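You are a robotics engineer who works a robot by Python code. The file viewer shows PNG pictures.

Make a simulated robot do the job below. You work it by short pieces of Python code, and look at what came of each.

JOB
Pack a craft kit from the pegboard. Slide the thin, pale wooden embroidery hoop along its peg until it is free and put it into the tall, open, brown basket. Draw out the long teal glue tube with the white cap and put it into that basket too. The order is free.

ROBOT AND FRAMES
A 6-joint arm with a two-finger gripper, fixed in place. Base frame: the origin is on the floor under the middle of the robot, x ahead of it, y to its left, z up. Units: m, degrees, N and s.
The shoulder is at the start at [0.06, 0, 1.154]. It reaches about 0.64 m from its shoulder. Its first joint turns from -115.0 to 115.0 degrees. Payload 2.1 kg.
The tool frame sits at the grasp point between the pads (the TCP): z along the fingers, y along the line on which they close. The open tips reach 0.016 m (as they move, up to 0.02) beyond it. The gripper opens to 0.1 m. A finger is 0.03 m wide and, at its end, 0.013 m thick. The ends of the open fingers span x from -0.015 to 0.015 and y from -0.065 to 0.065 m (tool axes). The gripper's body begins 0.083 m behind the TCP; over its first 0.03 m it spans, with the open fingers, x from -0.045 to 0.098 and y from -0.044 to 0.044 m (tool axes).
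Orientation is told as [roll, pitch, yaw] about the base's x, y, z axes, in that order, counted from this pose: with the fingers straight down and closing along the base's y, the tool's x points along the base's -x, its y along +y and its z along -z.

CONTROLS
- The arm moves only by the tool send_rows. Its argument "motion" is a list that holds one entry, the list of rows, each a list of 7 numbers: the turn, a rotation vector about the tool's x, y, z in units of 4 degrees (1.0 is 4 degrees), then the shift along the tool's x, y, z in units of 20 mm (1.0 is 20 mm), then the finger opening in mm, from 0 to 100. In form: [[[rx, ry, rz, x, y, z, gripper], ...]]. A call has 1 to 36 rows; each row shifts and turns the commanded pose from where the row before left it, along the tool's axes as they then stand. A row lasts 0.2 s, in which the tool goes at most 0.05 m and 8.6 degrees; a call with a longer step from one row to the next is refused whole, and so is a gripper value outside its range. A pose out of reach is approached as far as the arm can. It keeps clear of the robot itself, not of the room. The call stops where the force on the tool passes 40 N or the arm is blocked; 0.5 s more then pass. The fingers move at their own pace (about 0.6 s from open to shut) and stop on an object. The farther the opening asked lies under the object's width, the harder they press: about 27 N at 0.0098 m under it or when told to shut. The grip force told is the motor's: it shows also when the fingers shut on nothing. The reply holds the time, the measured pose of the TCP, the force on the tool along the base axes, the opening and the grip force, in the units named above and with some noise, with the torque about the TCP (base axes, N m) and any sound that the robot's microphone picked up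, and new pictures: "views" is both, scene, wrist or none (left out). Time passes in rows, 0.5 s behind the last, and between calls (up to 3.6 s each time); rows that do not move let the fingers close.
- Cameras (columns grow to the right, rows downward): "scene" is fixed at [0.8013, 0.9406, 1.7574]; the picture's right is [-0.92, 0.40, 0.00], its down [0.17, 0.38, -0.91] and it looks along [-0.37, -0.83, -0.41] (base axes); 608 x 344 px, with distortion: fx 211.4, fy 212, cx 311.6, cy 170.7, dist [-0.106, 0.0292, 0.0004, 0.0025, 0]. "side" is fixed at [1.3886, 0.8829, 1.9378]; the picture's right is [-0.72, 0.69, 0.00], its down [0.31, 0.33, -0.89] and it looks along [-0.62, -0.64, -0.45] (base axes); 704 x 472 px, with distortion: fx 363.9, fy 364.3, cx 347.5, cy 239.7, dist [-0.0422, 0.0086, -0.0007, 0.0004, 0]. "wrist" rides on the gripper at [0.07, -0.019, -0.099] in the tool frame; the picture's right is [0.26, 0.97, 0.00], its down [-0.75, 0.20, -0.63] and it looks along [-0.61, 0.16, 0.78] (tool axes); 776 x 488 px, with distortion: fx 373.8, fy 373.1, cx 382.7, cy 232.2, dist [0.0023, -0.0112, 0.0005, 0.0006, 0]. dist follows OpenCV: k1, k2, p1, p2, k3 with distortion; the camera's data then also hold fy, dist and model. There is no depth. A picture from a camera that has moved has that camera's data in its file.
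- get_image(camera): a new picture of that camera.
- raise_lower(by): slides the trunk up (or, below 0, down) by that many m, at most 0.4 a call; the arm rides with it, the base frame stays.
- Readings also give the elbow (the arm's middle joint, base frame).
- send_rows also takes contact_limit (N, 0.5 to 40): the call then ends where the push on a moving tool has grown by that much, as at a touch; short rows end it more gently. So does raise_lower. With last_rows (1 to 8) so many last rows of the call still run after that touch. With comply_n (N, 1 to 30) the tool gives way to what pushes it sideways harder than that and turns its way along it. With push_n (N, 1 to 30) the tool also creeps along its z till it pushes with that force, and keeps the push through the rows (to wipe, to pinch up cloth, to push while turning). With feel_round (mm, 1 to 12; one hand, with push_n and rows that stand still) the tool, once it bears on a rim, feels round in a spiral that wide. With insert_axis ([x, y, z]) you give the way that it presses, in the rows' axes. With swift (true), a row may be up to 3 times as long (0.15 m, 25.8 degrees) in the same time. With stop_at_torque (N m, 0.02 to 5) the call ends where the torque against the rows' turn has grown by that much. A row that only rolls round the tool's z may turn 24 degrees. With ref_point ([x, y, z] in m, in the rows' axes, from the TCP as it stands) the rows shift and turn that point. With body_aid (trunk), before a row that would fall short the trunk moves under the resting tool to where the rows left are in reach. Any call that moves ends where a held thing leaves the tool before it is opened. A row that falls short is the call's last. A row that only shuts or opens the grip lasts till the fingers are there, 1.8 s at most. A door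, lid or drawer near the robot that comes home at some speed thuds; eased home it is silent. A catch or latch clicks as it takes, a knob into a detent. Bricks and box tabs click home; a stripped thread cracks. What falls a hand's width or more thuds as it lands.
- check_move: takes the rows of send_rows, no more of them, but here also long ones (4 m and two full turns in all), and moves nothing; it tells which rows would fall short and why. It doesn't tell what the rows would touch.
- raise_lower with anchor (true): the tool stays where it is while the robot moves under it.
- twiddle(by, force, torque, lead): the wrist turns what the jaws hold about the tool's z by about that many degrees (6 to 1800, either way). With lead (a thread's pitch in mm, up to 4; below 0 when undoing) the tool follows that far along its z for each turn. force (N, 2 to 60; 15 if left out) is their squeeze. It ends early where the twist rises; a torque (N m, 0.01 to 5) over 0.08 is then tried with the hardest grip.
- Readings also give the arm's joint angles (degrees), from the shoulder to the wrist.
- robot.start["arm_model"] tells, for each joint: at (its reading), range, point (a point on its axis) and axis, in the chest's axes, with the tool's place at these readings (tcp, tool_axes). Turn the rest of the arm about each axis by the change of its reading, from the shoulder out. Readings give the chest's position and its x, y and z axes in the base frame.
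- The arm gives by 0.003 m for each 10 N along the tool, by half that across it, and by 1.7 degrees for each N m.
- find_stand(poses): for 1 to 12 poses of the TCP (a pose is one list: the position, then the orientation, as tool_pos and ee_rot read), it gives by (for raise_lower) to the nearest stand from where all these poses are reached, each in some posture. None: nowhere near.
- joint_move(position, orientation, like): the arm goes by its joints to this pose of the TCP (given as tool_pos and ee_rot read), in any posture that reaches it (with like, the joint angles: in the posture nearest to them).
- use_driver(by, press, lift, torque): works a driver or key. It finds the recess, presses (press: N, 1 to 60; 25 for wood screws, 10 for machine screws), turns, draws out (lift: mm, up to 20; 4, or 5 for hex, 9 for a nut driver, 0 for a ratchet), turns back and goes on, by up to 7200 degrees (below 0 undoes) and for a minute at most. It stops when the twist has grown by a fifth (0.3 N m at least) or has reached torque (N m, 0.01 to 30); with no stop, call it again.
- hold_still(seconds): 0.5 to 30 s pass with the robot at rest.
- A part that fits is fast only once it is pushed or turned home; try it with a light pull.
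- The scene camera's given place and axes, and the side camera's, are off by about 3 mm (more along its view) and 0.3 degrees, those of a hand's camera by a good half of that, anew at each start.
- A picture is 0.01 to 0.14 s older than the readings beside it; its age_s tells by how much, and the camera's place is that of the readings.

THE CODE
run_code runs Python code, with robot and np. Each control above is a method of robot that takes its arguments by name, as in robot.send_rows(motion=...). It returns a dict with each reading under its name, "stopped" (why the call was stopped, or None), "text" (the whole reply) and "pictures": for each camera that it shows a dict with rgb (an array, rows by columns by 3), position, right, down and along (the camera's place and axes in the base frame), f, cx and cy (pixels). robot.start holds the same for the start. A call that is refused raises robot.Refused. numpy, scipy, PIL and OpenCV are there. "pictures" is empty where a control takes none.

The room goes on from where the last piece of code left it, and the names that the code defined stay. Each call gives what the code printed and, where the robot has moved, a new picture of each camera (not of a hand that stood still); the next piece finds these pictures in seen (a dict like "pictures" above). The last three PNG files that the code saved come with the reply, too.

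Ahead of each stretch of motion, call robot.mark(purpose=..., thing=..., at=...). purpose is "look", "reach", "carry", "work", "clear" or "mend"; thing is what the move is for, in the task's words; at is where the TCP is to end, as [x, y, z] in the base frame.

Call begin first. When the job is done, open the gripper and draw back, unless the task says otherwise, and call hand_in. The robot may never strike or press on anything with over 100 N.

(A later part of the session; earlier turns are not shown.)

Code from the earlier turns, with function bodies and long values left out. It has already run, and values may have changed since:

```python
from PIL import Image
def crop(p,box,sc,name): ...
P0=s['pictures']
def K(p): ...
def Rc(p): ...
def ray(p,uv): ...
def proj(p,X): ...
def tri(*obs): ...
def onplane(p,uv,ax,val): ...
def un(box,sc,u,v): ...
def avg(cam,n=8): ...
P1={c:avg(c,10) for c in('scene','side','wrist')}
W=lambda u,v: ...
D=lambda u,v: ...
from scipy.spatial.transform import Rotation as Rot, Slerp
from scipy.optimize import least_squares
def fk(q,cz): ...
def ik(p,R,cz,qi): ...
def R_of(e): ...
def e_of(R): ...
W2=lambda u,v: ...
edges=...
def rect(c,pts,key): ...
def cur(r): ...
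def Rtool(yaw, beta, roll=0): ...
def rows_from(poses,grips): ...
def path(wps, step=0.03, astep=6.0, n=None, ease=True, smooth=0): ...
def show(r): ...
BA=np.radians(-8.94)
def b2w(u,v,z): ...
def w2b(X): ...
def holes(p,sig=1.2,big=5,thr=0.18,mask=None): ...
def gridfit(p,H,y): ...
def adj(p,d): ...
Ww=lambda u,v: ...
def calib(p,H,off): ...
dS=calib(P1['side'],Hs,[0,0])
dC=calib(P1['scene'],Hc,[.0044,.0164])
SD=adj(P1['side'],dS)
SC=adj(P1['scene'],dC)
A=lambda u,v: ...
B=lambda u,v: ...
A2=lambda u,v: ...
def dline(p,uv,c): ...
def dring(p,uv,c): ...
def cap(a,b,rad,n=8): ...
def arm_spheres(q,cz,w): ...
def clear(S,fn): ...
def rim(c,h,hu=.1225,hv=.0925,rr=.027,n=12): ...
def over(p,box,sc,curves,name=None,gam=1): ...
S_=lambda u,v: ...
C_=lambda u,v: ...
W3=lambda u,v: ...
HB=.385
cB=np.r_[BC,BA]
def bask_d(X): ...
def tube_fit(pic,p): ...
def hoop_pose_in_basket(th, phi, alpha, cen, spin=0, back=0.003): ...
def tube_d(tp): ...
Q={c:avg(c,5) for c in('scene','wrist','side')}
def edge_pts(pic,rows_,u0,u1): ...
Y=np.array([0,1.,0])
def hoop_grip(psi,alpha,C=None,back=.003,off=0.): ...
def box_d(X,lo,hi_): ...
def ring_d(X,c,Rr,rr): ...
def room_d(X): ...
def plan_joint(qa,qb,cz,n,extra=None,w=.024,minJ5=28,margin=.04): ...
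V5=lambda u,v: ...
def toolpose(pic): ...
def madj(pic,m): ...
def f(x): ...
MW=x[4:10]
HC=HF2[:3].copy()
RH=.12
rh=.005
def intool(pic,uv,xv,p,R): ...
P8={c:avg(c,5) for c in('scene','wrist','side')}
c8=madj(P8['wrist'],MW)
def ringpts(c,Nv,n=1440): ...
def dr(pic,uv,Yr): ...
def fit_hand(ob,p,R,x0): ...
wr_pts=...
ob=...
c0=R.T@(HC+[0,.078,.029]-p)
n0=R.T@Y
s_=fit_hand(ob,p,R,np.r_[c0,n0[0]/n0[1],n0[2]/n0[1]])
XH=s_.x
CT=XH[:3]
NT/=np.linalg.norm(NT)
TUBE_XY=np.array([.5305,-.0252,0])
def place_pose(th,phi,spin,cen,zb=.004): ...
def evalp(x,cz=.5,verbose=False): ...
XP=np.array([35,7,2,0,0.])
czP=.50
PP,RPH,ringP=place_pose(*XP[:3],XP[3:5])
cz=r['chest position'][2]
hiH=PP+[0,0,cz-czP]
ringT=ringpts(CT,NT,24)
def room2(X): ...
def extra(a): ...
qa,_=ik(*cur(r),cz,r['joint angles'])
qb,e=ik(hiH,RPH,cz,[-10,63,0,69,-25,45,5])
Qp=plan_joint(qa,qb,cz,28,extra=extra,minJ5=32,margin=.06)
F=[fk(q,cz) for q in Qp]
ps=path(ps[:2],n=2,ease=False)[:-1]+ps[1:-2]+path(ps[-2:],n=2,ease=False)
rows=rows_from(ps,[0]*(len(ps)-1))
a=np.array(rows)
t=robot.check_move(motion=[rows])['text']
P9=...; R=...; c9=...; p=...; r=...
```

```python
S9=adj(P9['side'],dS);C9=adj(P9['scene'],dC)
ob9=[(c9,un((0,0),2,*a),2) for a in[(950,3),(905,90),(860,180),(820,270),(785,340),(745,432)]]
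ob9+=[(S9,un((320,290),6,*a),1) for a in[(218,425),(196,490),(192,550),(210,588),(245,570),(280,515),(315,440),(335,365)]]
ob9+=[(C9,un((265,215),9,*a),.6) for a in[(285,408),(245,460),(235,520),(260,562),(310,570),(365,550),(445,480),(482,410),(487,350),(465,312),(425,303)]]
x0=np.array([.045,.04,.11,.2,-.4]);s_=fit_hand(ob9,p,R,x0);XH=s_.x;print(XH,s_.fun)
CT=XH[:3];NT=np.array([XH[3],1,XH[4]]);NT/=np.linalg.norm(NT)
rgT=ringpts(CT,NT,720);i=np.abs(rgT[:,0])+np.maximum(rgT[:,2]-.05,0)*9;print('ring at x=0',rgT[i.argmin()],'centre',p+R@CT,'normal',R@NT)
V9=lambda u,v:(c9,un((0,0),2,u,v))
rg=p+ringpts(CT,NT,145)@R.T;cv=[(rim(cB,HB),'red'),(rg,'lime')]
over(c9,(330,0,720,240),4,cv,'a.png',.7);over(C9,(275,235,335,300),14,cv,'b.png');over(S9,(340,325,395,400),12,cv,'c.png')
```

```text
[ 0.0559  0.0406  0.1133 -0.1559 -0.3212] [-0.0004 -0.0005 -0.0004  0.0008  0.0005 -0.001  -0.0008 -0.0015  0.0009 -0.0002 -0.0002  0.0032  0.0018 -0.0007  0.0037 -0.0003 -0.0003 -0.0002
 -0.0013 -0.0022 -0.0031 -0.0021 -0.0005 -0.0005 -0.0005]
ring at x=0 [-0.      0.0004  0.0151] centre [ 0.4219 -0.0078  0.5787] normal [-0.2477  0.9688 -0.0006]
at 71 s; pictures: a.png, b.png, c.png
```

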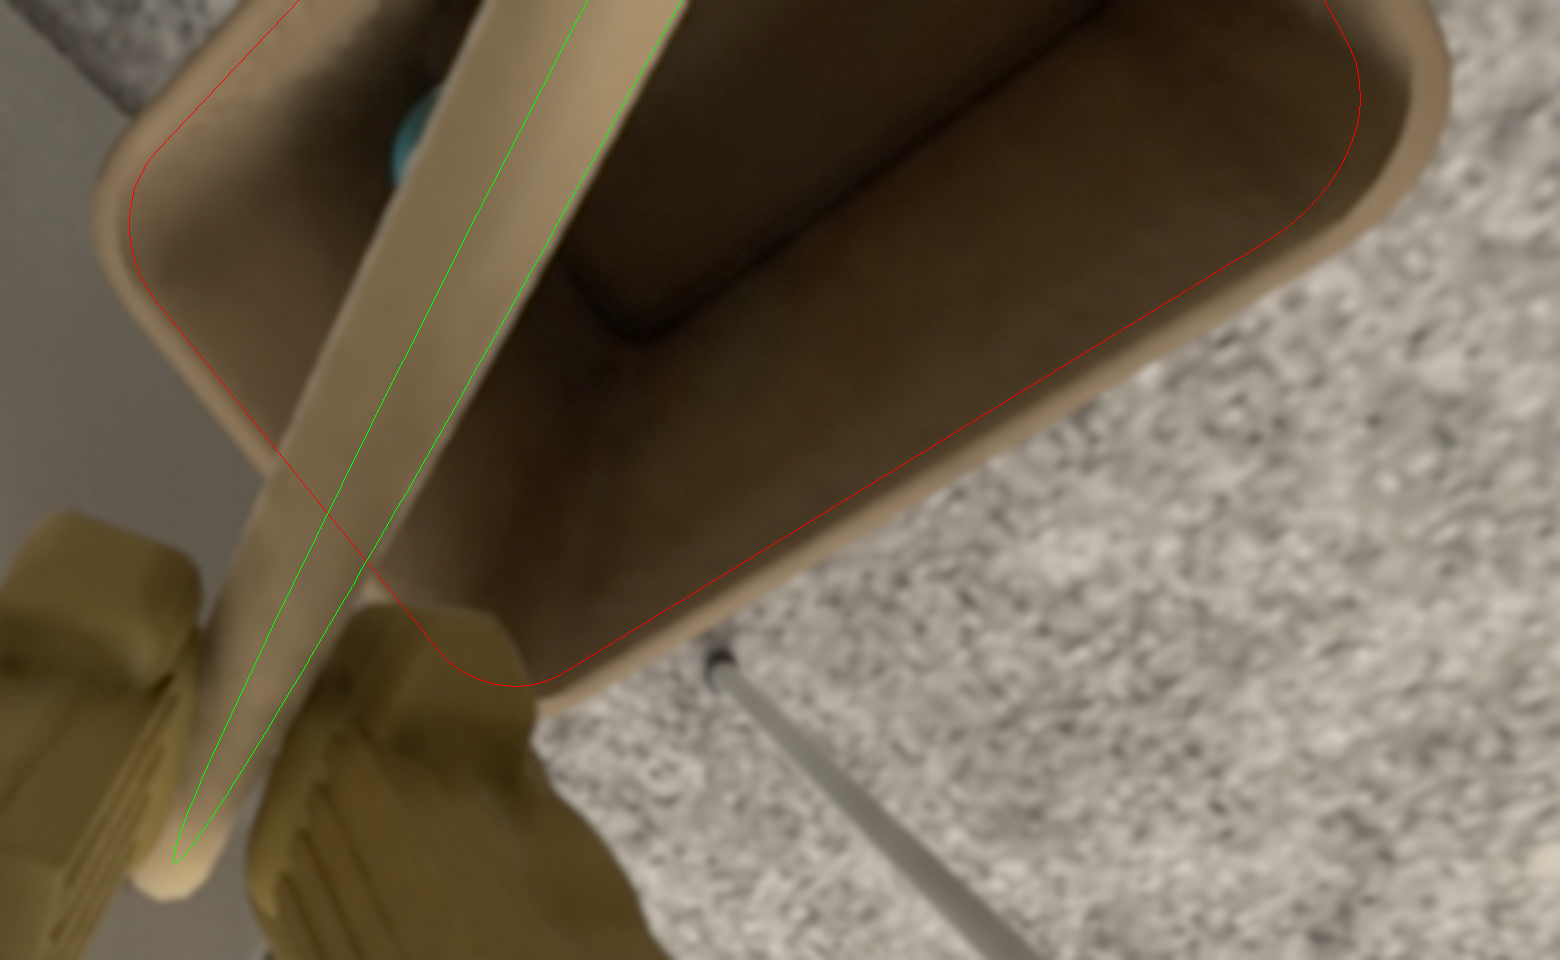

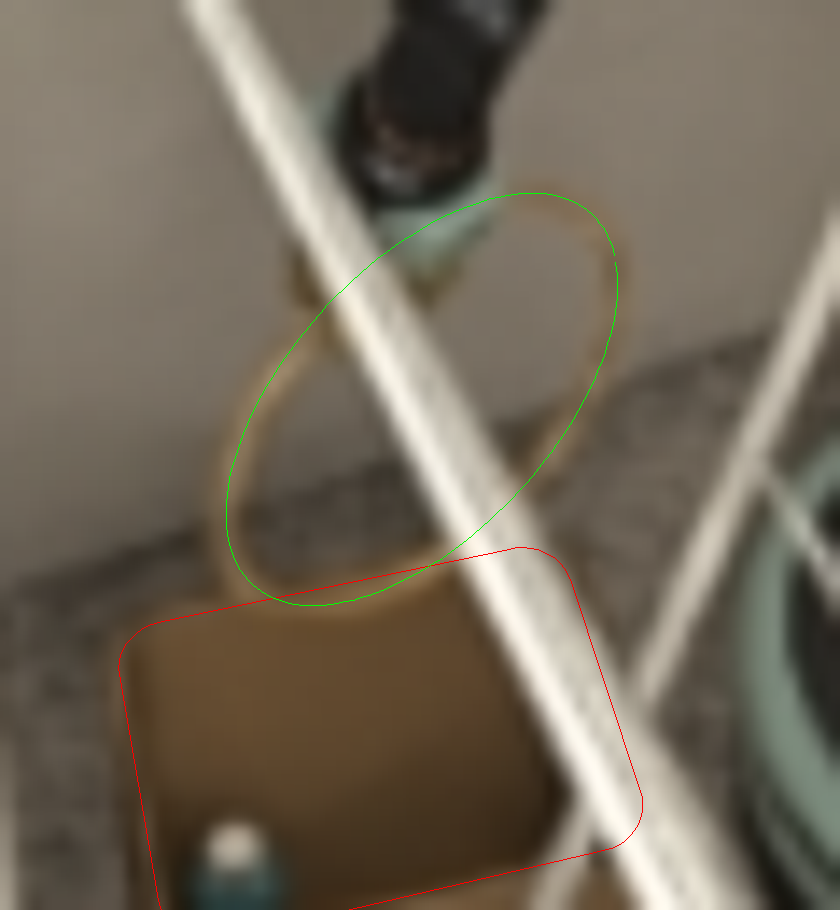

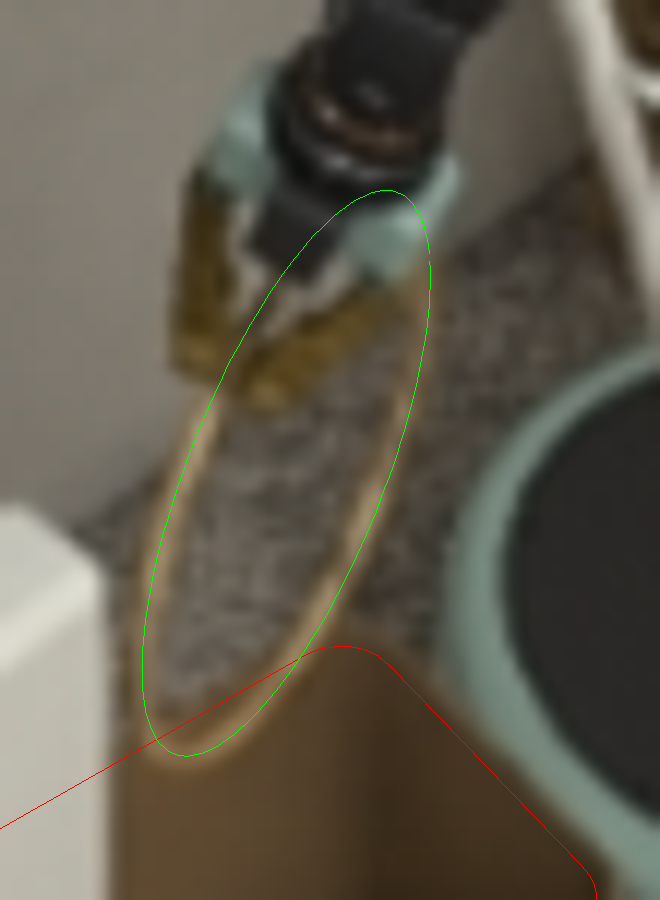

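```python
U9=lambda u,v:(c9,un((330,0),4,u,v))
rob=[(k,0,W2(*a),1.5) for k,v in edges.items() for a in v]
rob+=[('+y',0,S_(*a),.7) for a in[(240,568),(400,468),(540,380)]]+[('-y',1,S_(*a),.7) for a in[(160,212),(300,130)]]+[('-x',1,S_(*a),.7) for a in[(390,150),(540,305)]]
rob+=[('+y',0,U9(*a),3) for a in[(570,683),(900,487),(1290,252)]]+[('+y',1,U9(*a),3) for a in[(580,700),(950,487),(1340,254)]]
rob+=[('+x',1,U9(*a),3) for a in[(125,300),(260,468)]]+[('-y',1,U9(*a),3) for a in[(140,105),(235,8)]]+[('-x',1,U9(1420,5),3),('-x',0,U9(1380,5),3),('+x',0,U9(265,442),3),('-y',0,U9(262,15),2)]
def f(c): return [w*(rect(c,onplane(*o,2,c[5])[None],k)[0]-out*c[6]*(1 if k[0]=='+' else -1)) for k,out,o,w in rob]
r_=least_squares(f,[.464,.02,-.156,.12,.09,.39,.006]);cb=r_.x;print(cb,np.degrees(cb[2]),r_.fun)
print('bottom',[rect(cb,onplane(*U9(*a),2,.004)[None],k) for k,a in[('+y',(700,300)),('+y',(1080,25)),('+x',(580,280))]])
```

```text
[ 0.4645  0.0225 -0.1626  0.1233  0.0937  0.3921  0.0072] -9.317878618035143 [-0.0069 -0.0065 -0.0042 -0.0015  0.0005  0.0011  0.0008  0.0026  0.004   0.0059  0.0056  0.0041  0.0029  0.0029  0.0028  0.0031  0.0016  0.0049
  0.0043  0.0018  0.0031  0.0019 -0.0013  0.002  -0.0007 -0.0011 -0.0009 -0.0032  0.0003 -0.0022 -0.0077  0.0019 -0.0029]
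bottom [array([-0.0045]), array([-0.0032]), array([-0.0036])]
at 71 s; pictures: none, as the robot has not moved
```

```python
def f(c):
    o_=[]
    for k,out,o,w in rob:
        X=onplane(*o,2,c[5])
        if o[0] is not c9: X=X+np.r_[c[7:9] if o[0] is P0['wrist'] else c[9:11],0]
        o_.append(w*(rect(c,X[None],k)[0]-out*c[6]*(1 if k[0]=='+' else -1)))
    return np.r_[o_,.3*c[7:11]]
r_=least_squares(f,np.r_[cb,0,0,0,0]);cb=r_.x;print(cb,np.degrees(cb[2]),r_.fun)
print('bottom',[rect(cb,onplane(*U9(*a),2,.004)[None],k) for k,a in[('+y',(700,300)),('+y',(1080,25)),('+x',(580,280))]])
BC=cb[:2].copy();BA=cb[2];BU=np.array([np.cos(BA),np.sin(BA)]);BV=np.array([-np.sin(BA),np.cos(BA)]);HB=cb[5];cB=cb[:3];HU,HV=cb[3],cb[4]
def bask_d(X):
    L=w2b(X);a=np.abs(L[:,:2])-[HU+.0035-.028,HV+.0035-.028]
    sd=np.linalg.norm(np.maximum(a,0),axis=1)+np.minimum(a.max(1),0)-.028
    return np.hypot(np.abs(sd),np.maximum(L[:,2]-HB,0))-.0035
print('tube local',w2b(TUBE_XY))
for x in[(35,2,-10,0,0),(35,2,-14,0,0),(35,0,-14,0,0),(35,0,-18,0,0),(35,4,-14,0,0),(35,-2,-14,0,0),(35,0,-7,0,0)]: evalp(np.array(x),cz=.50)
```

```text
[ 0.461   0.0214 -0.1625  0.1196  0.0907  0.408   0.0064 -0.0015  0.0015 -0.0156 -0.0129] -9.313385669107735 [-0.003  -0.0027 -0.0005 -0.0016  0.0004  0.001   0.0004  0.0022  0.0035  0.0008  0.0005 -0.0009  0.002   0.0019  0.0018 -0.0012 -0.0026  0.0012
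  0.0005  0.0001  0.0013  0.0002 -0.0012  0.002  -0.0006 -0.0004 -0.0002 -0.0024  0.001   0.0015 -0.002   0.0007 -0.0011 -0.0005  0.0005 -0.0047
 -0.0039]
bottom [array([0.0002]), array([0.0015]), array([0.0034])]
tube local [[ 0.0761 -0.0347  0.    ]]
[ 35   2 -10   0   0] [-10.  55.   0.  87. -32.  20.   6.] 0.0 {'fore': 0.042, 'wrist': 0.028, 'j6': 0.036, 'flange': 0.024, 'body': 0.015, 'cam': 0.018, 'ring': 0.015} tube {'fing': 0.02, 'ring': 0.042} ring passing 0.042
[ 35   2 -14   0   0] [-11.  59.   0.  76. -24.  30.  -2.] 0.0 {'fore': 0.043, 'wrist': 0.029, 'j6': 0.024, 'flange': 0.014, 'body': 0.006, 'cam': 0.027, 'ring': 0.015} tube {'fing': 0.019, 'ring': 0.042} ring passing 0.042
[ 35   0 -14   0   0] [-12.  59.   0.  78. -30.  29.   4.] 0.0 {'fore': 0.035, 'wrist': 0.022, 'j6': 0.016, 'flange': 0.006, 'body': -0.0, 'cam': 0.033, 'ring': 0.015} tube {'fing': 0.023, 'ring': 0.046} ring passing 0.046
[ 35   0 -18   0   0] [-13.  65.   0.  64. -24.  40.  -3.] 0.0 {'fore': 0.028, 'wrist': 0.016, 'j6': 0.005, 'flange': -0.004, 'body': -0.006, 'cam': 0.042, 'ring': 0.015} tube {'fing': 0.021, 'ring': 0.046} ring passing 0.046
[ 35   4 -14   0   0] [ -9.  60.   0.  74. -19.  30.  -8.] 0.0 {'fore': 0.051, 'wrist': 0.037, 'j6': 0.033, 'flange': 0.021, 'body': 0.013, 'cam': 0.02, 'ring': 0.015} tube {'fing': 0.015, 'ring': 0.038} ring passing 0.038
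[ 35  -2 -14   0   0] [-14.  59.   0.  79. -35.  30.  10.] 0.0 {'fore': 0.027, 'wrist': 0.015, 'j6': 0.008, 'flange': -0.001, 'body': -0.006, 'cam': 0.032, 'ring': 0.015} tube {'fing': 0.027, 'ring': 0.042} ring passing 0.042
[35  0 -7  0  0] [-11.  52.   0.  96. -56.  14.  32.] 0.0 {'fore': 0.025, 'wrist': 0.009, 'j6': 0.018, 'flange': 0.024, 'body': 0.016, 'cam': 0.014, 'ring': 0.015} tube {'fing': 0.026, 'ring': 0.046} ring passing 0.046
at 71 s; pictures: none, as the robot has not moved
```

```python
BC=np.array([.4638,.022]);HB=.397;HU,HV=.1215,.0918;cB=np.r_[BC,BA]
for cz_ in(.50,.53):
  for x in[(35,4,-11.5,0,0),(35,4,-12,0,0),(35,3,-11,0,0)]: evalp(np.array(x),cz=cz_)
XP=np.array([35,4,-11.7,0,0.]);czP=.52
PP,RPH,ringP=place_pose(*XP[:3],XP[3:5]);cz=r['chest position'][2];hi2=PP+[0,0,cz-czP];print(PP,hi2,e_of(RPH))
ps=path([cur(r),(hi2,RPH)],step=.01,astep=2.5)
print(min(bask_d(a+ringpts(CT,NT,72)@b.T).min() for a,b in ps))
rows=rows_from(ps,[0]*(len(ps)-1));t=robot.check_move(motion=[rows])['text'];print(len(rows),t);assert 'every row' in t
robot.mark(purpose="carry",thing="pale wooden embroidery hoop",at=list(map(float,PP)))
r=robot.send_rows(motion=[rows]);show(r)
def look():
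    global p,R,Q,cw,Sx,Cx
    p,R=cur(r);Q={c:avg(c,5) for c in('scene','wrist','side')};cw=madj(Q['wrist'],MW);Sx=adj(Q['side'],dS);Cx=adj(Q['scene'],dC)
    rg=p+ringpts(CT,NT,145)@R.T;cv=[(rim(cB,HB,HU,HV),'red'),(rg,'lime')]
    over(cw,(0,0,776,488),2,cv,'a.png',.7);over(Cx,(270,240,335,320),13,cv,'b.png');over(Sx,(335,330,405,440),10,cv,'c.png')
look()
```

```text
[ 35.    4.  -11.5   0.    0. ] [ -8.  57.   0.  80. -21.  25.  -6.] 0.0 {'fore': 0.063, 'wrist': 0.05, 'j6': 0.041, 'flange': 0.028, 'body': 0.02, 'cam': 0.016, 'ring': 0.017} tube {'fing': 0.015, 'ring': 0.037} ring passing 0.037
[ 35   4 -12   0   0] [ -8.  58.   0.  79. -20.  26.  -6.] 0.0 {'fore': 0.064, 'wrist': 0.05, 'j6': 0.04, 'flange': 0.027, 'body': 0.018, 'cam': 0.017, 'ring': 0.017} tube {'fing': 0.015, 'ring': 0.037} ring passing 0.037
[ 35   3 -11   0   0] [ -9.  57.   0.  82. -25.  23.  -1.] 0.0 {'fore': 0.058, 'wrist': 0.046, 'j6': 0.039, 'flange': 0.026, 'body': 0.017, 'cam': 0.018, 'ring': 0.018} tube {'fing': 0.017, 'ring': 0.039} ring passing 0.039
[ 35.    4.  -11.5   0.    0. ] [ -8.  63.   0.  78. -24.  21.  -2.] 0.0 {'fore': 0.063, 'wrist': 0.051, 'j6': 0.041, 'flange': 0.028, 'body': 0.02, 'cam': 0.016, 'ring': 0.017} tube {'fing': 0.015, 'ring': 0.037} ring passing 0.037
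[ 35   4 -12   0   0] [ -8.  64.   0.  77. -23.  23.  -3.] 0.0 {'fore': 0.064, 'wrist': 0.05, 'j6': 0.04, 'flange': 0.027, 'body': 0.018, 'cam': 0.017, 'ring': 0.017} tube {'fing': 0.015, 'ring': 0.037} ring passing 0.037
[ 35   3 -11   0   0] [ -9.  62.   0.  80. -29.  20.   3.] 0.0 {'fore': 0.058, 'wrist': 0.045, 'j6': 0.039, 'flange': 0.026, 'body': 0.017, 'cam': 0.018, 'ring': 0.018} tube {'fing': 0.017, 'ring': 0.039} ring passing 0.039
[0.4901 0.0293 0.2586] [0.4901 0.0293 0.686 ] [-15.7129 -13.6578  33.4136]
0.07455935900990579
9 every row is in reach
{'stopped': None, 't': 72.8, 'tool_pos': [0.4903, 0.0287, 0.6853], 'ee_rot': [-15.8, -13.3, 33.0], 'wrist_force': [0.0, -0.9, -0.7], 'moment': [-0.01, -0.05, 0.02], 'grip_width': 0.009, 'grip_force': 27.0, 'joint angles': [-8.3, 61.4, 0.0, 77.9, -22.1, 23.8, -4.0], 'trunk travel left (down, up)': [-0.582, 0.408], 'chest position': [-0.0013, -0.0002, 0.9473]}
at 73 s; pictures: scene, wrist, side, a.png, b.png, c.png
```

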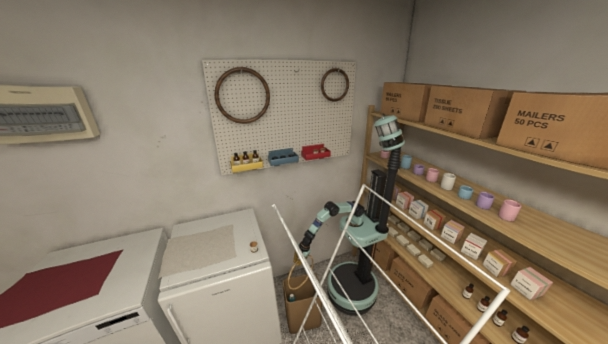

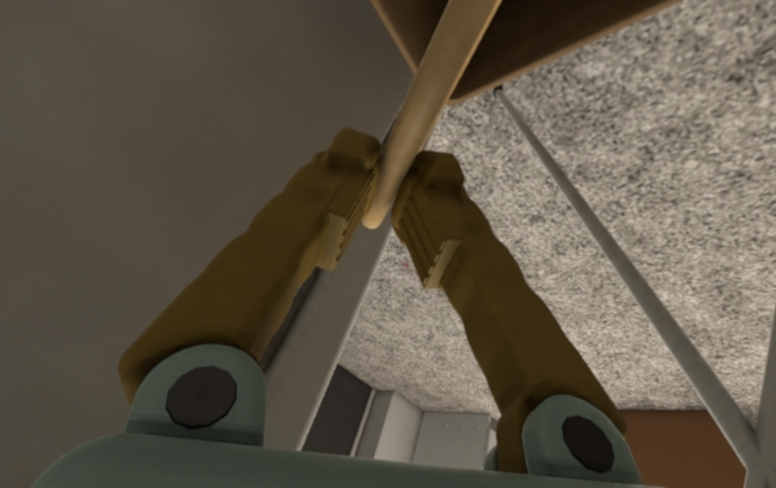

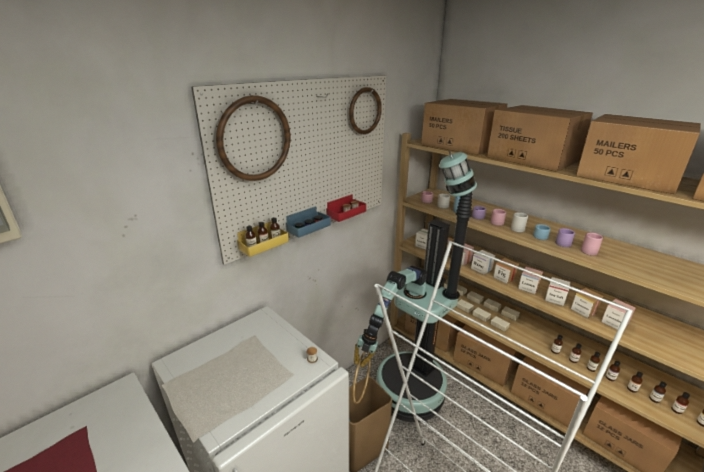

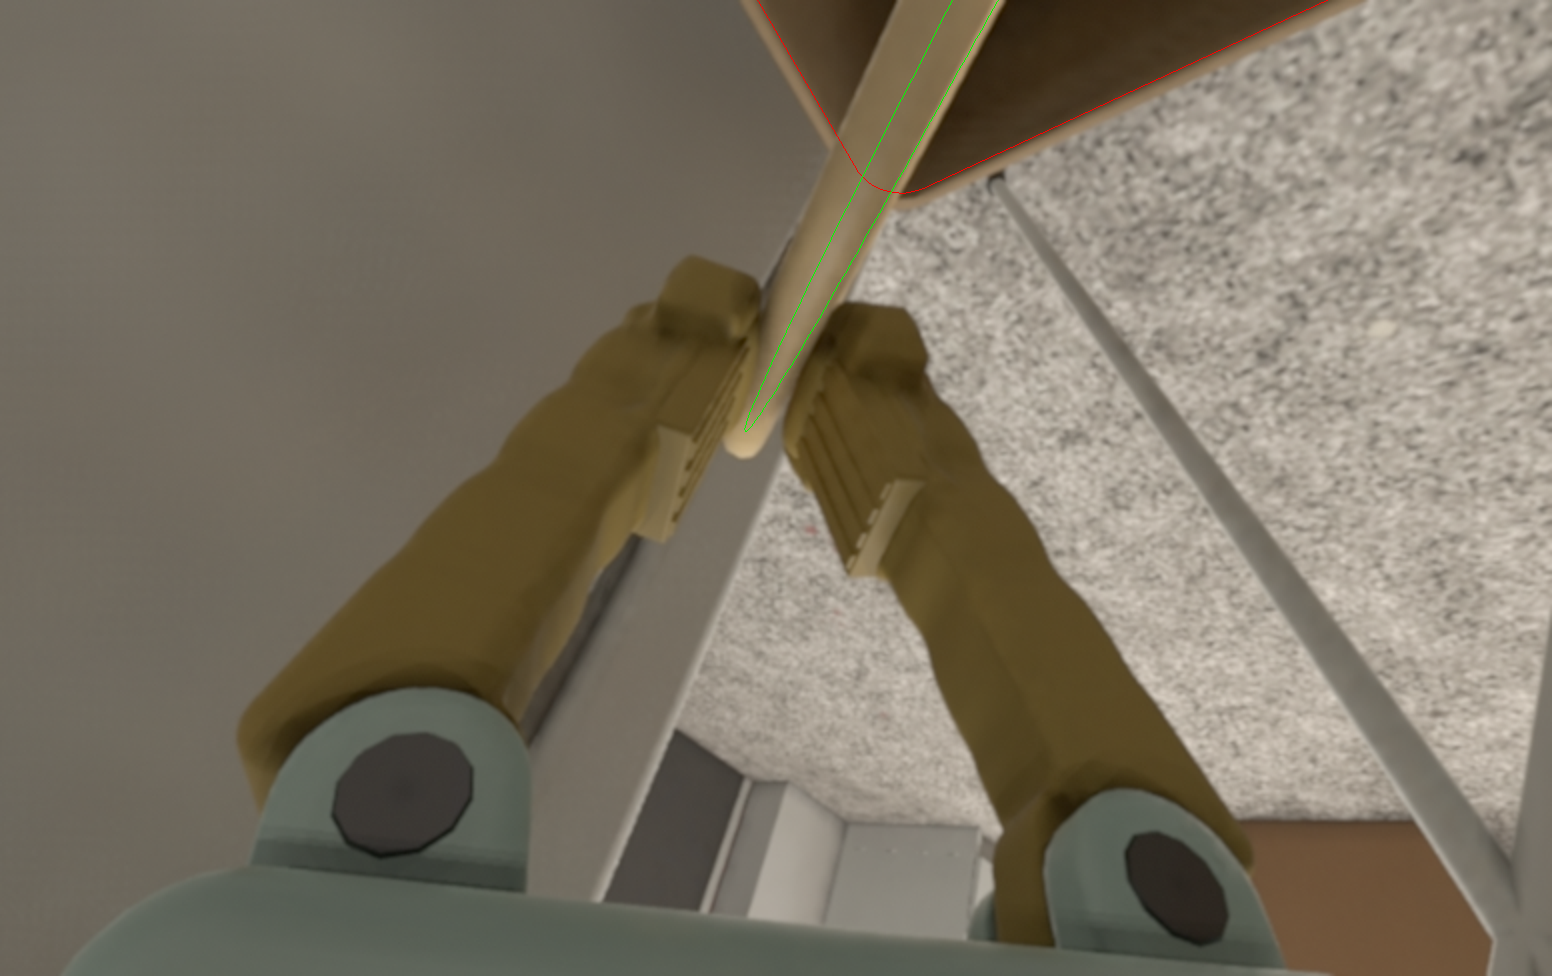

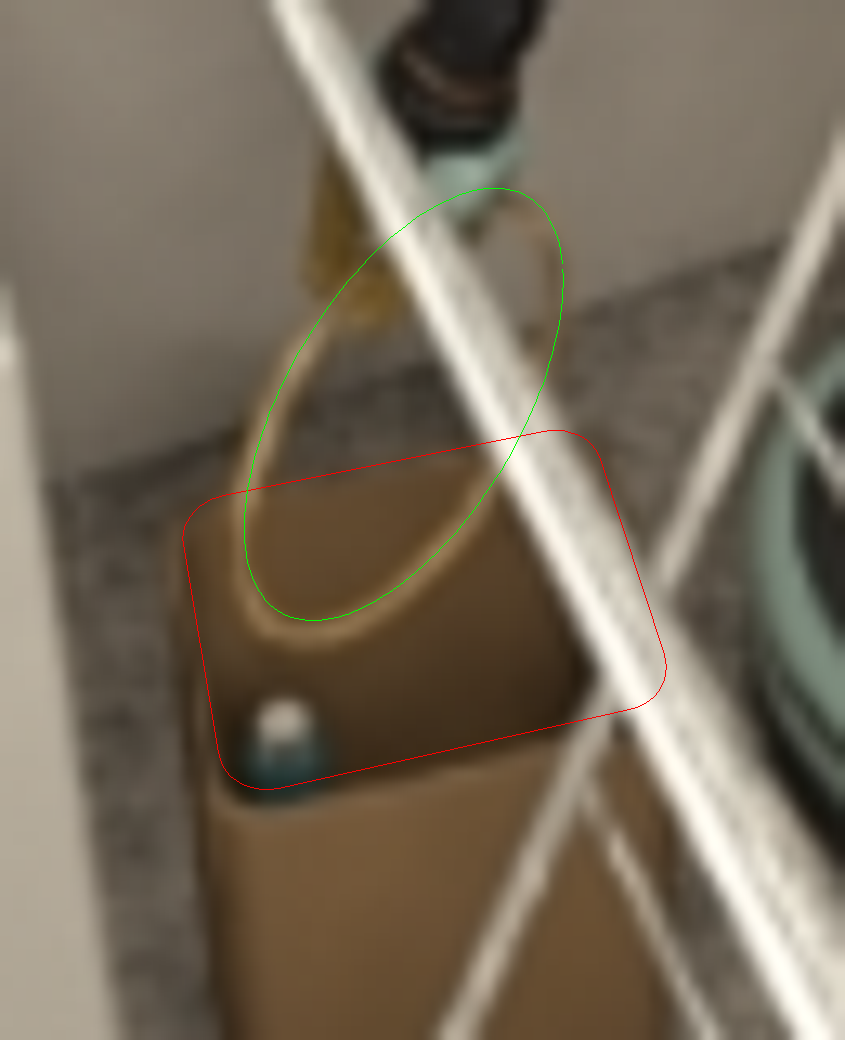

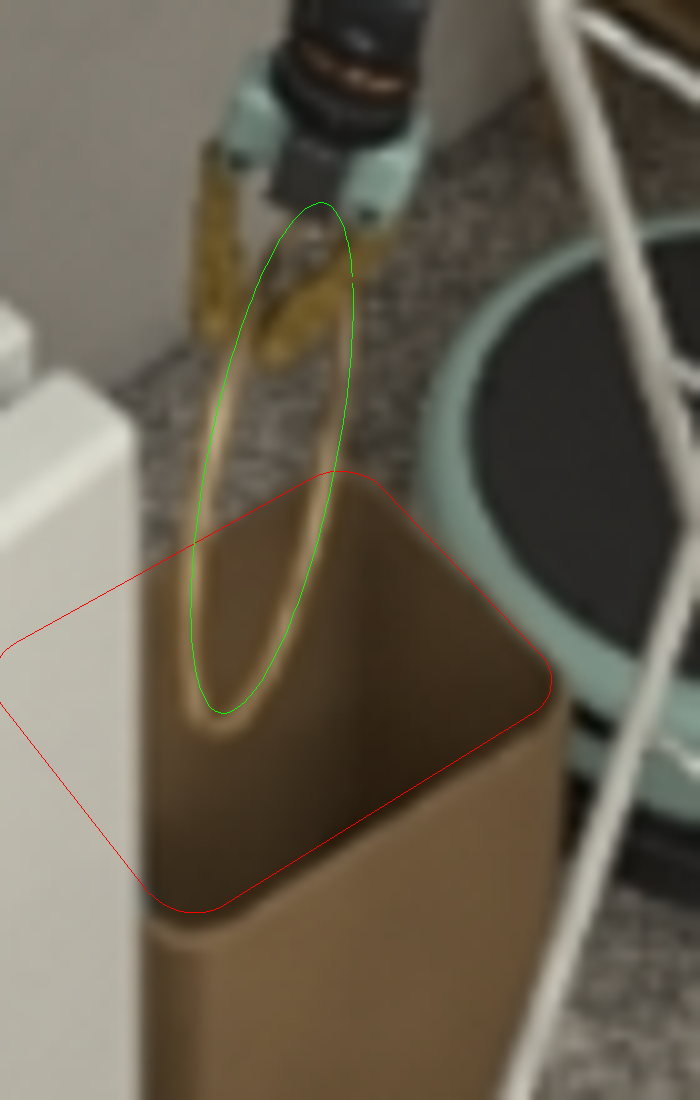

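```python
r=robot.raise_lower(by=-0.22);show(r)
p,R=cur(r);Q={c:avg(c,5) for c in('scene','wrist','side')};cw=madj(Q['wrist'],MW);Sx=adj(Q['side'],dS);Cx=adj(Q['scene'],dC)
rg=p+ringpts(CT,NT,145)@R.T;cv=[(rim(cB,HB,HU,HV),'red'),(rg,'lime')]
over(cw,(0,0,776,488),2,cv,'a.png',.7);over(Cx,(270,250,335,320),13,cv,'b.png');over(Sx,(335,345,405,440),10,cv,'c.png')
```

```text
{'stopped': None, 't': 76.2, 'tool_pos': [0.4895, 0.0291, 0.4674], 'ee_rot': [-15.8, -13.3, 33.0], 'wrist_force': [-0.1, 0.2, -0.8], 'moment': [0.02, -0.02, 0.01], 'grip_width': 0.009, 'grip_force': 27.0, 'joint angles': [-8.3, 61.8, 0.0, 77.4, -22.2, 23.8, -3.9], 'trunk travel left (down, up)': [-0.362, 0.628], 'chest position': [0.001, 0.0003, 0.7291]}
at 76 s; pictures: scene, wrist, side, a.png, b.png, c.png
```

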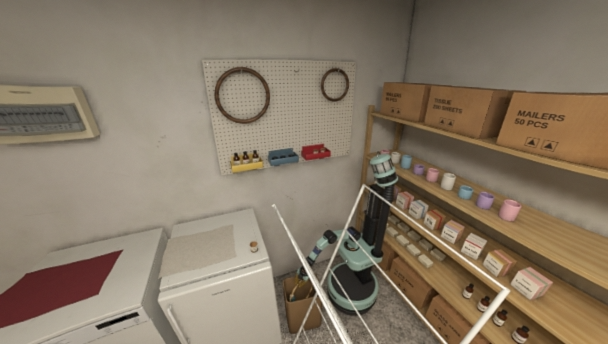

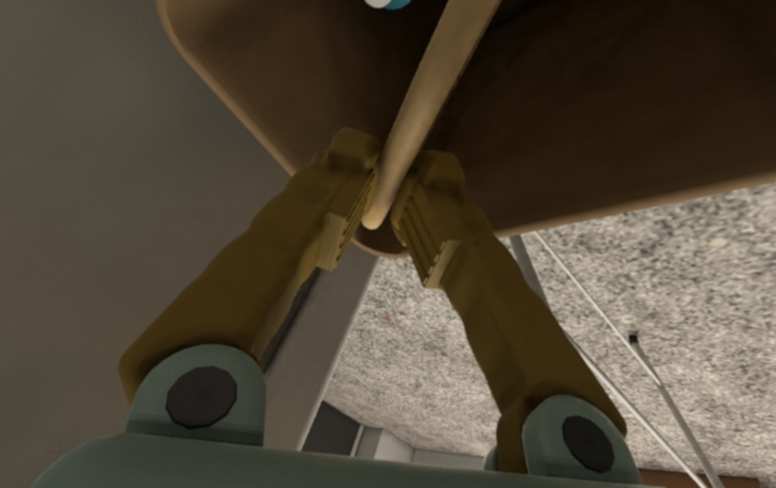

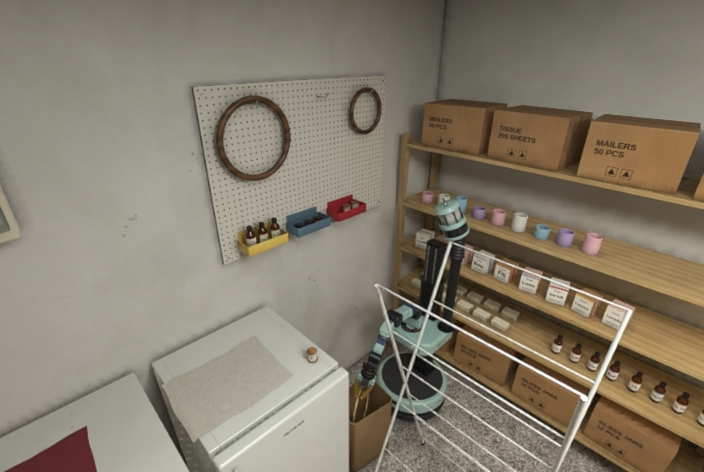

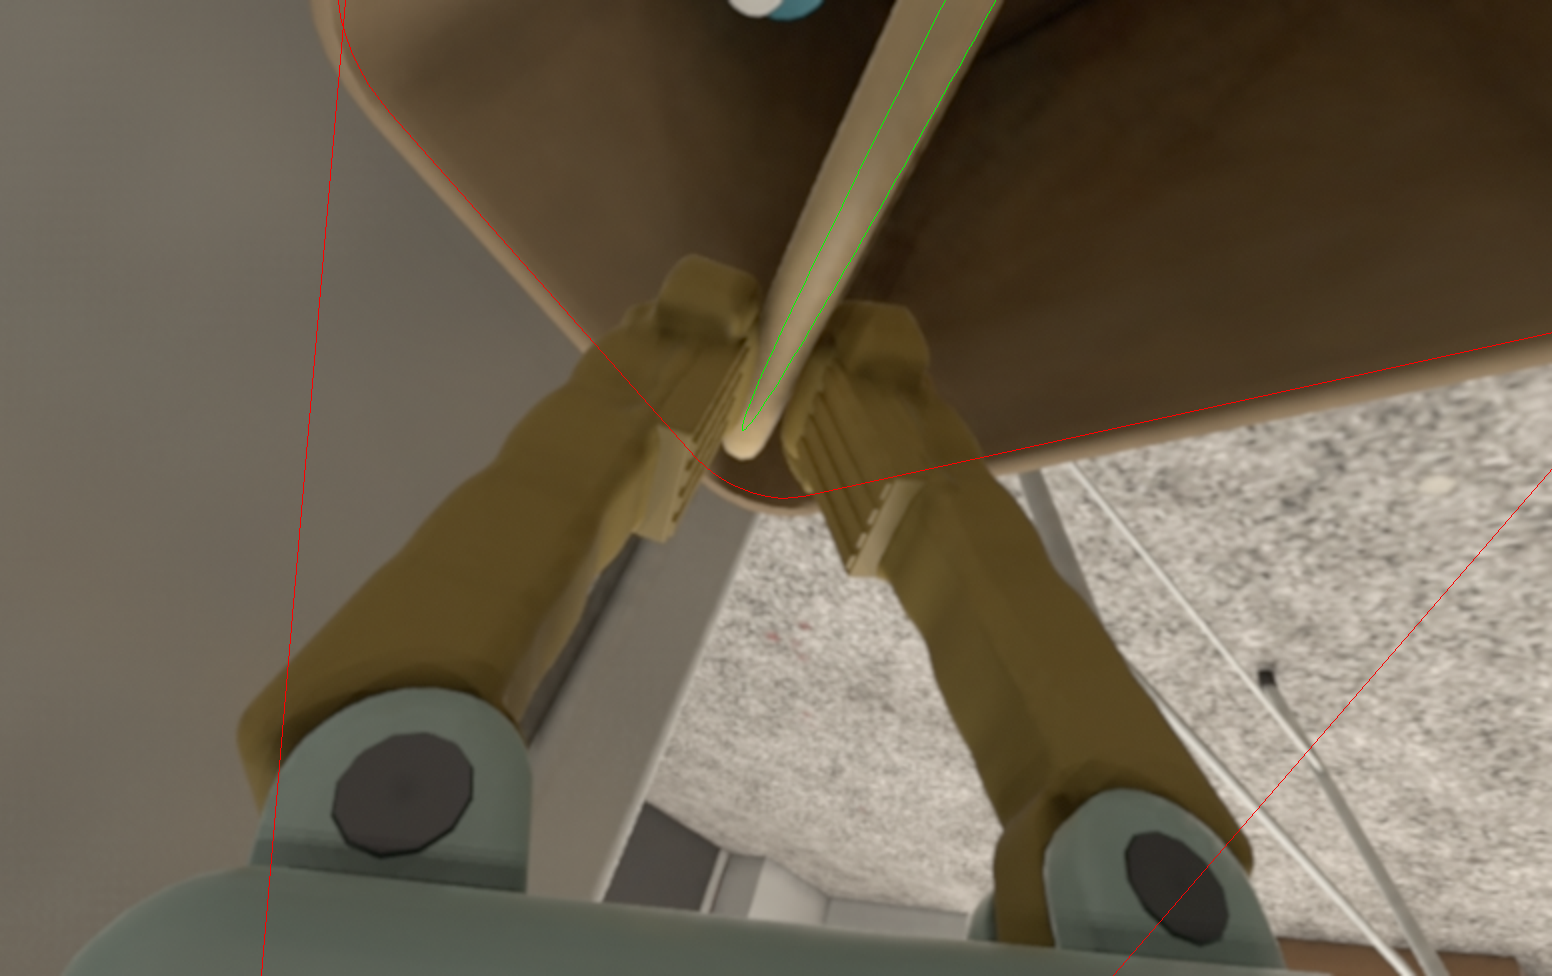

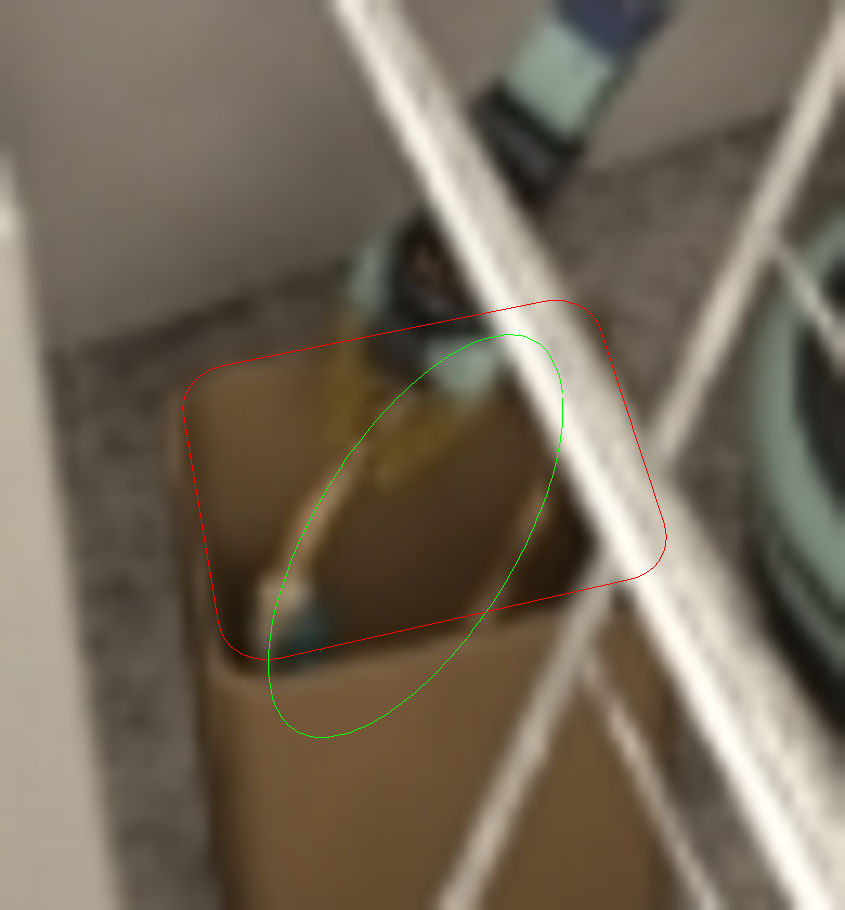

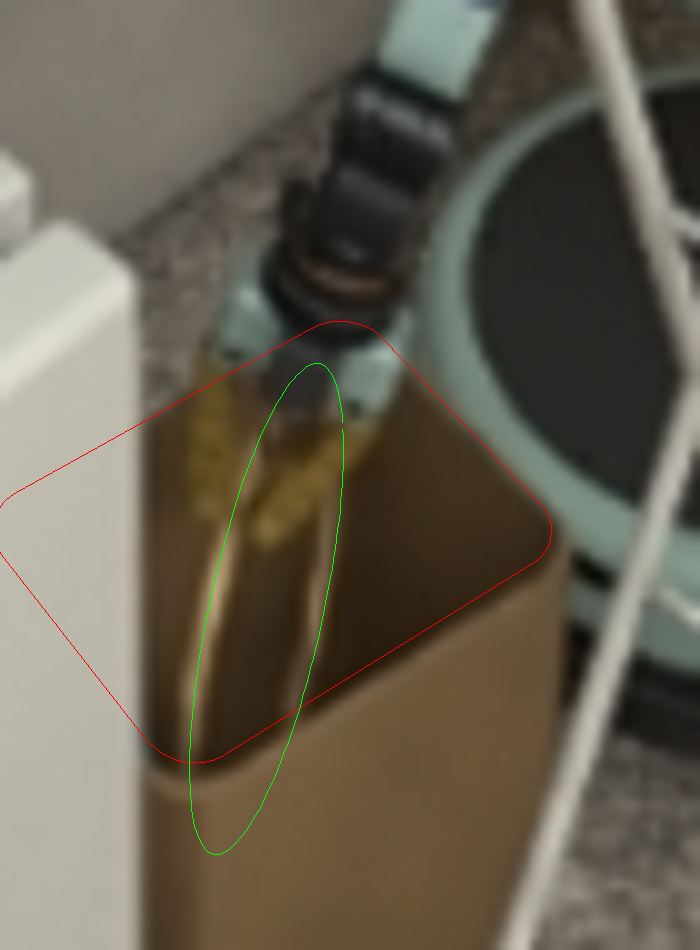

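```python
r=robot.raise_lower(by=-0.18);show(r)
if r['stopped'] is None:
    r=robot.raise_lower(by=-0.035,contact_limit=2.0);print(r['text'])
```

```text
{'stopped': None, 't': 79.2, 'tool_pos': [0.4902, 0.03, 0.2865], 'ee_rot': [-15.8, -13.3, 33.0], 'wrist_force': [-0.7, -0.6, -0.5], 'moment': [0.01, 0.02, 0.03], 'grip_width': 0.009, 'grip_force': 26.8, 'joint angles': [-8.4, 61.4, 0.0, 77.6, -22.1, 24.0, -4.0], 'trunk travel left (down, up)': [-0.182, 0.808], 'chest position': [0.0001, -0.0001, 0.5478]}
t: 81.5
tool_pos: [0.4907, 0.0295, 0.2615]
ee_rot: [-15.8, -13.3, 33.0]
wrist_force: [0.4, -0.3, 0.4]
moment: [0.0, -0.06, -0.02]
grip_width: 0.009
grip_force: 26.8
joint angles: [-8.3, 61.1, 0.0, 77.8, -21.9, 24.1, -4.2]
elbow: [0.2658, 0.0294, 0.601]
trunk travel left (down, up): [-0.158, 0.832]
chest position: [-0.0005, 0.0001, 0.519]
chest axes: [[1.0, 0.0, 0.0], [0.0, 1.0, -0.0002], [0.0, 0.0002, 1.0]]
stopped: the force on the tool changed by as much as was asked; the commanded pose is now the measured one
at 82 s; pictures: scene, wrist, side
```

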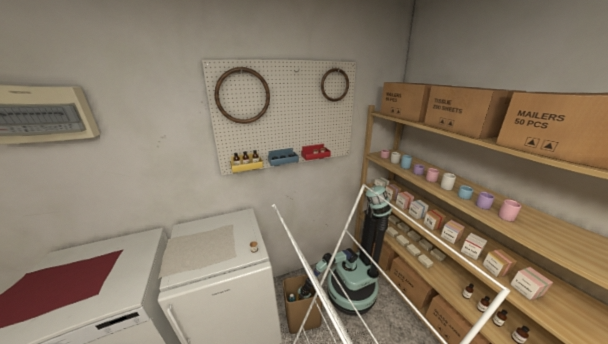

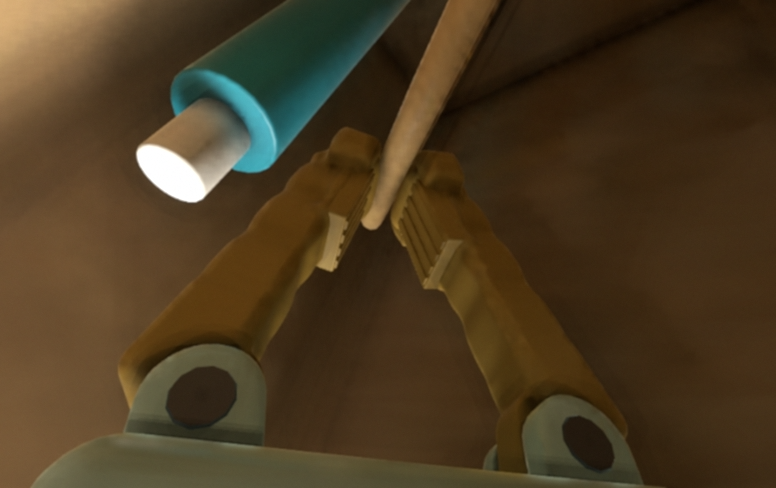

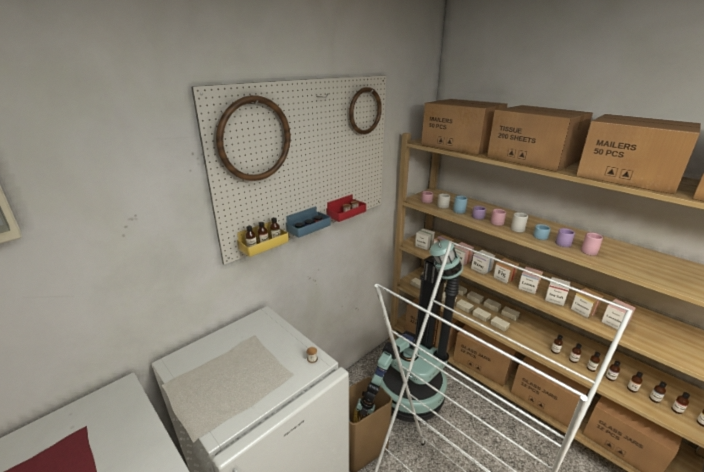

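```python
p,R=cur(r)
robot.mark(purpose="clear",thing="pale wooden embroidery hoop",at=list(map(float,p+[0,0,.36])))
r=robot.send_rows(motion=[[[0,0,0,0,0,0,28]]],views="wrist");print(r['text'])
crop(r['pictures']['wrist'],(0,0,776,488),1,'a.png')
if r['grip_width']>.02:
    r=robot.raise_lower(by=0.36);print(r['text'])
```

```text
t: 82.3
tool_pos: [0.4906, 0.0296, 0.2615]
ee_rot: [-15.8, -13.3, 33.0]
wrist_force: [0.7, -0.8, -0.3]
mean force: [-0.01, -0.14, -0.15]
moment: [0.0, 0.01, -0.05]
grip_width: 0.0274
grip_force: 0.0
joint angles: [-8.4, 61.1, 0.0, 77.8, -22.0, 24.1, -4.1]
elbow: [0.2658, 0.0294, 0.601]
joints allow a turn about the tool's z of: [170.0, -170.0]
trunk travel left (down, up): [-0.158, 0.832]
chest position: [-0.0005, 0.0001, 0.519]
chest axes: [[1.0, 0.0, -0.0001], [0.0, 1.0, -0.0002], [0.0001, 0.0002, 1.0]]
t: 87.4
tool_pos: [0.4912, 0.0287, 0.6195]
ee_rot: [-15.8, -13.3, 33.0]
wrist_force: [-0.5, -0.7, -0.4]
moment: [0.01, 0.02, 0.0]
grip_width: 0.0274
grip_force: 0.0
joint angles: [-8.3, 61.1, 0.0, 78.1, -22.1, 23.8, -4.0]
elbow: [0.2676, 0.0313, 0.9605]
trunk travel left (down, up): [-0.518, 0.472]
chest position: [0.0005, 0.0001, 0.8785]
chest axes: [[1.0, 0.0, 0.0], [0.0, 1.0, -0.0002], [0.0, 0.0002, 1.0]]
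at 87 s; pictures: scene, wrist, side, a.png
```

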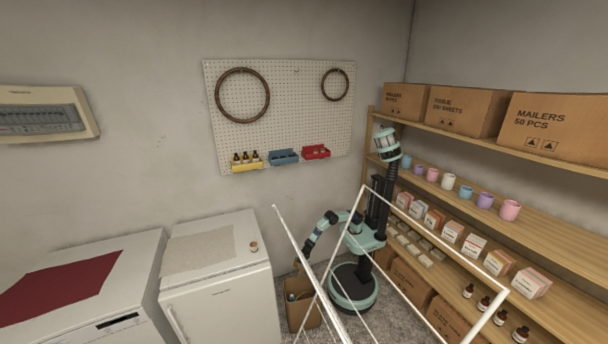

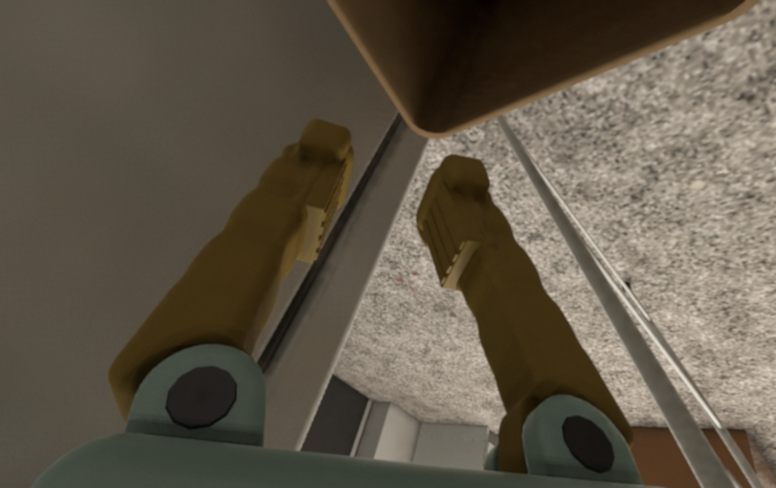

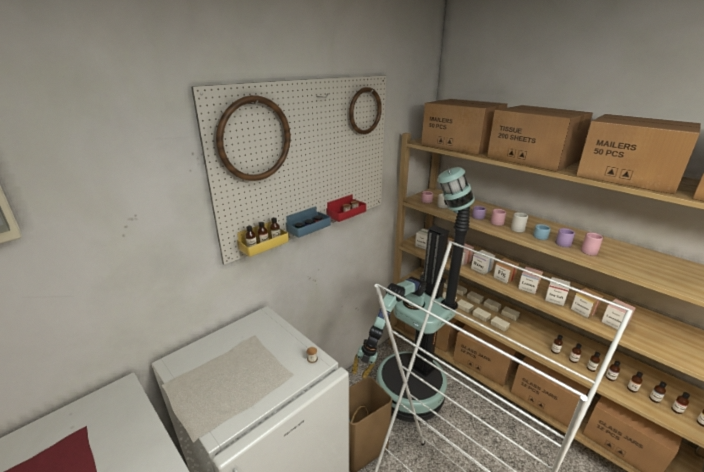

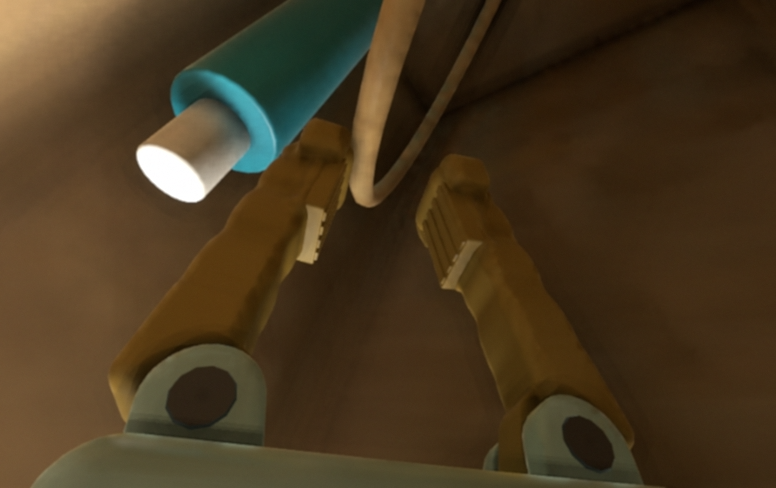

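```python
Z={c:avg(c,8) for c in('scene','side')}
a=over(adj(Z['scene'],dC),(275,260,335,340),10,[],None,.7);b=over(adj(Z['side'],dS),(335,365,405,472),8,[],None,.7)
im=Image.new('RGB',(a.width+b.width,max(a.height,b.height)));im.paste(a,(0,0));im.paste(b,(a.width,0));im.save('a.png')
d=np.abs(Z['side']['rgb']*P1['side']['rgb'].mean()/Z['side']['rgb'].mean()-P1['side']['rgb']).max(2)
crop({'rgb':np.clip(d*5,0,255)},(0,0,704,472),2,'b.png');crop(Z['side'],(180,60,420,280),4,'c.png')
```

```text
at 87 s; pictures: a.png, b.png, c.png
```

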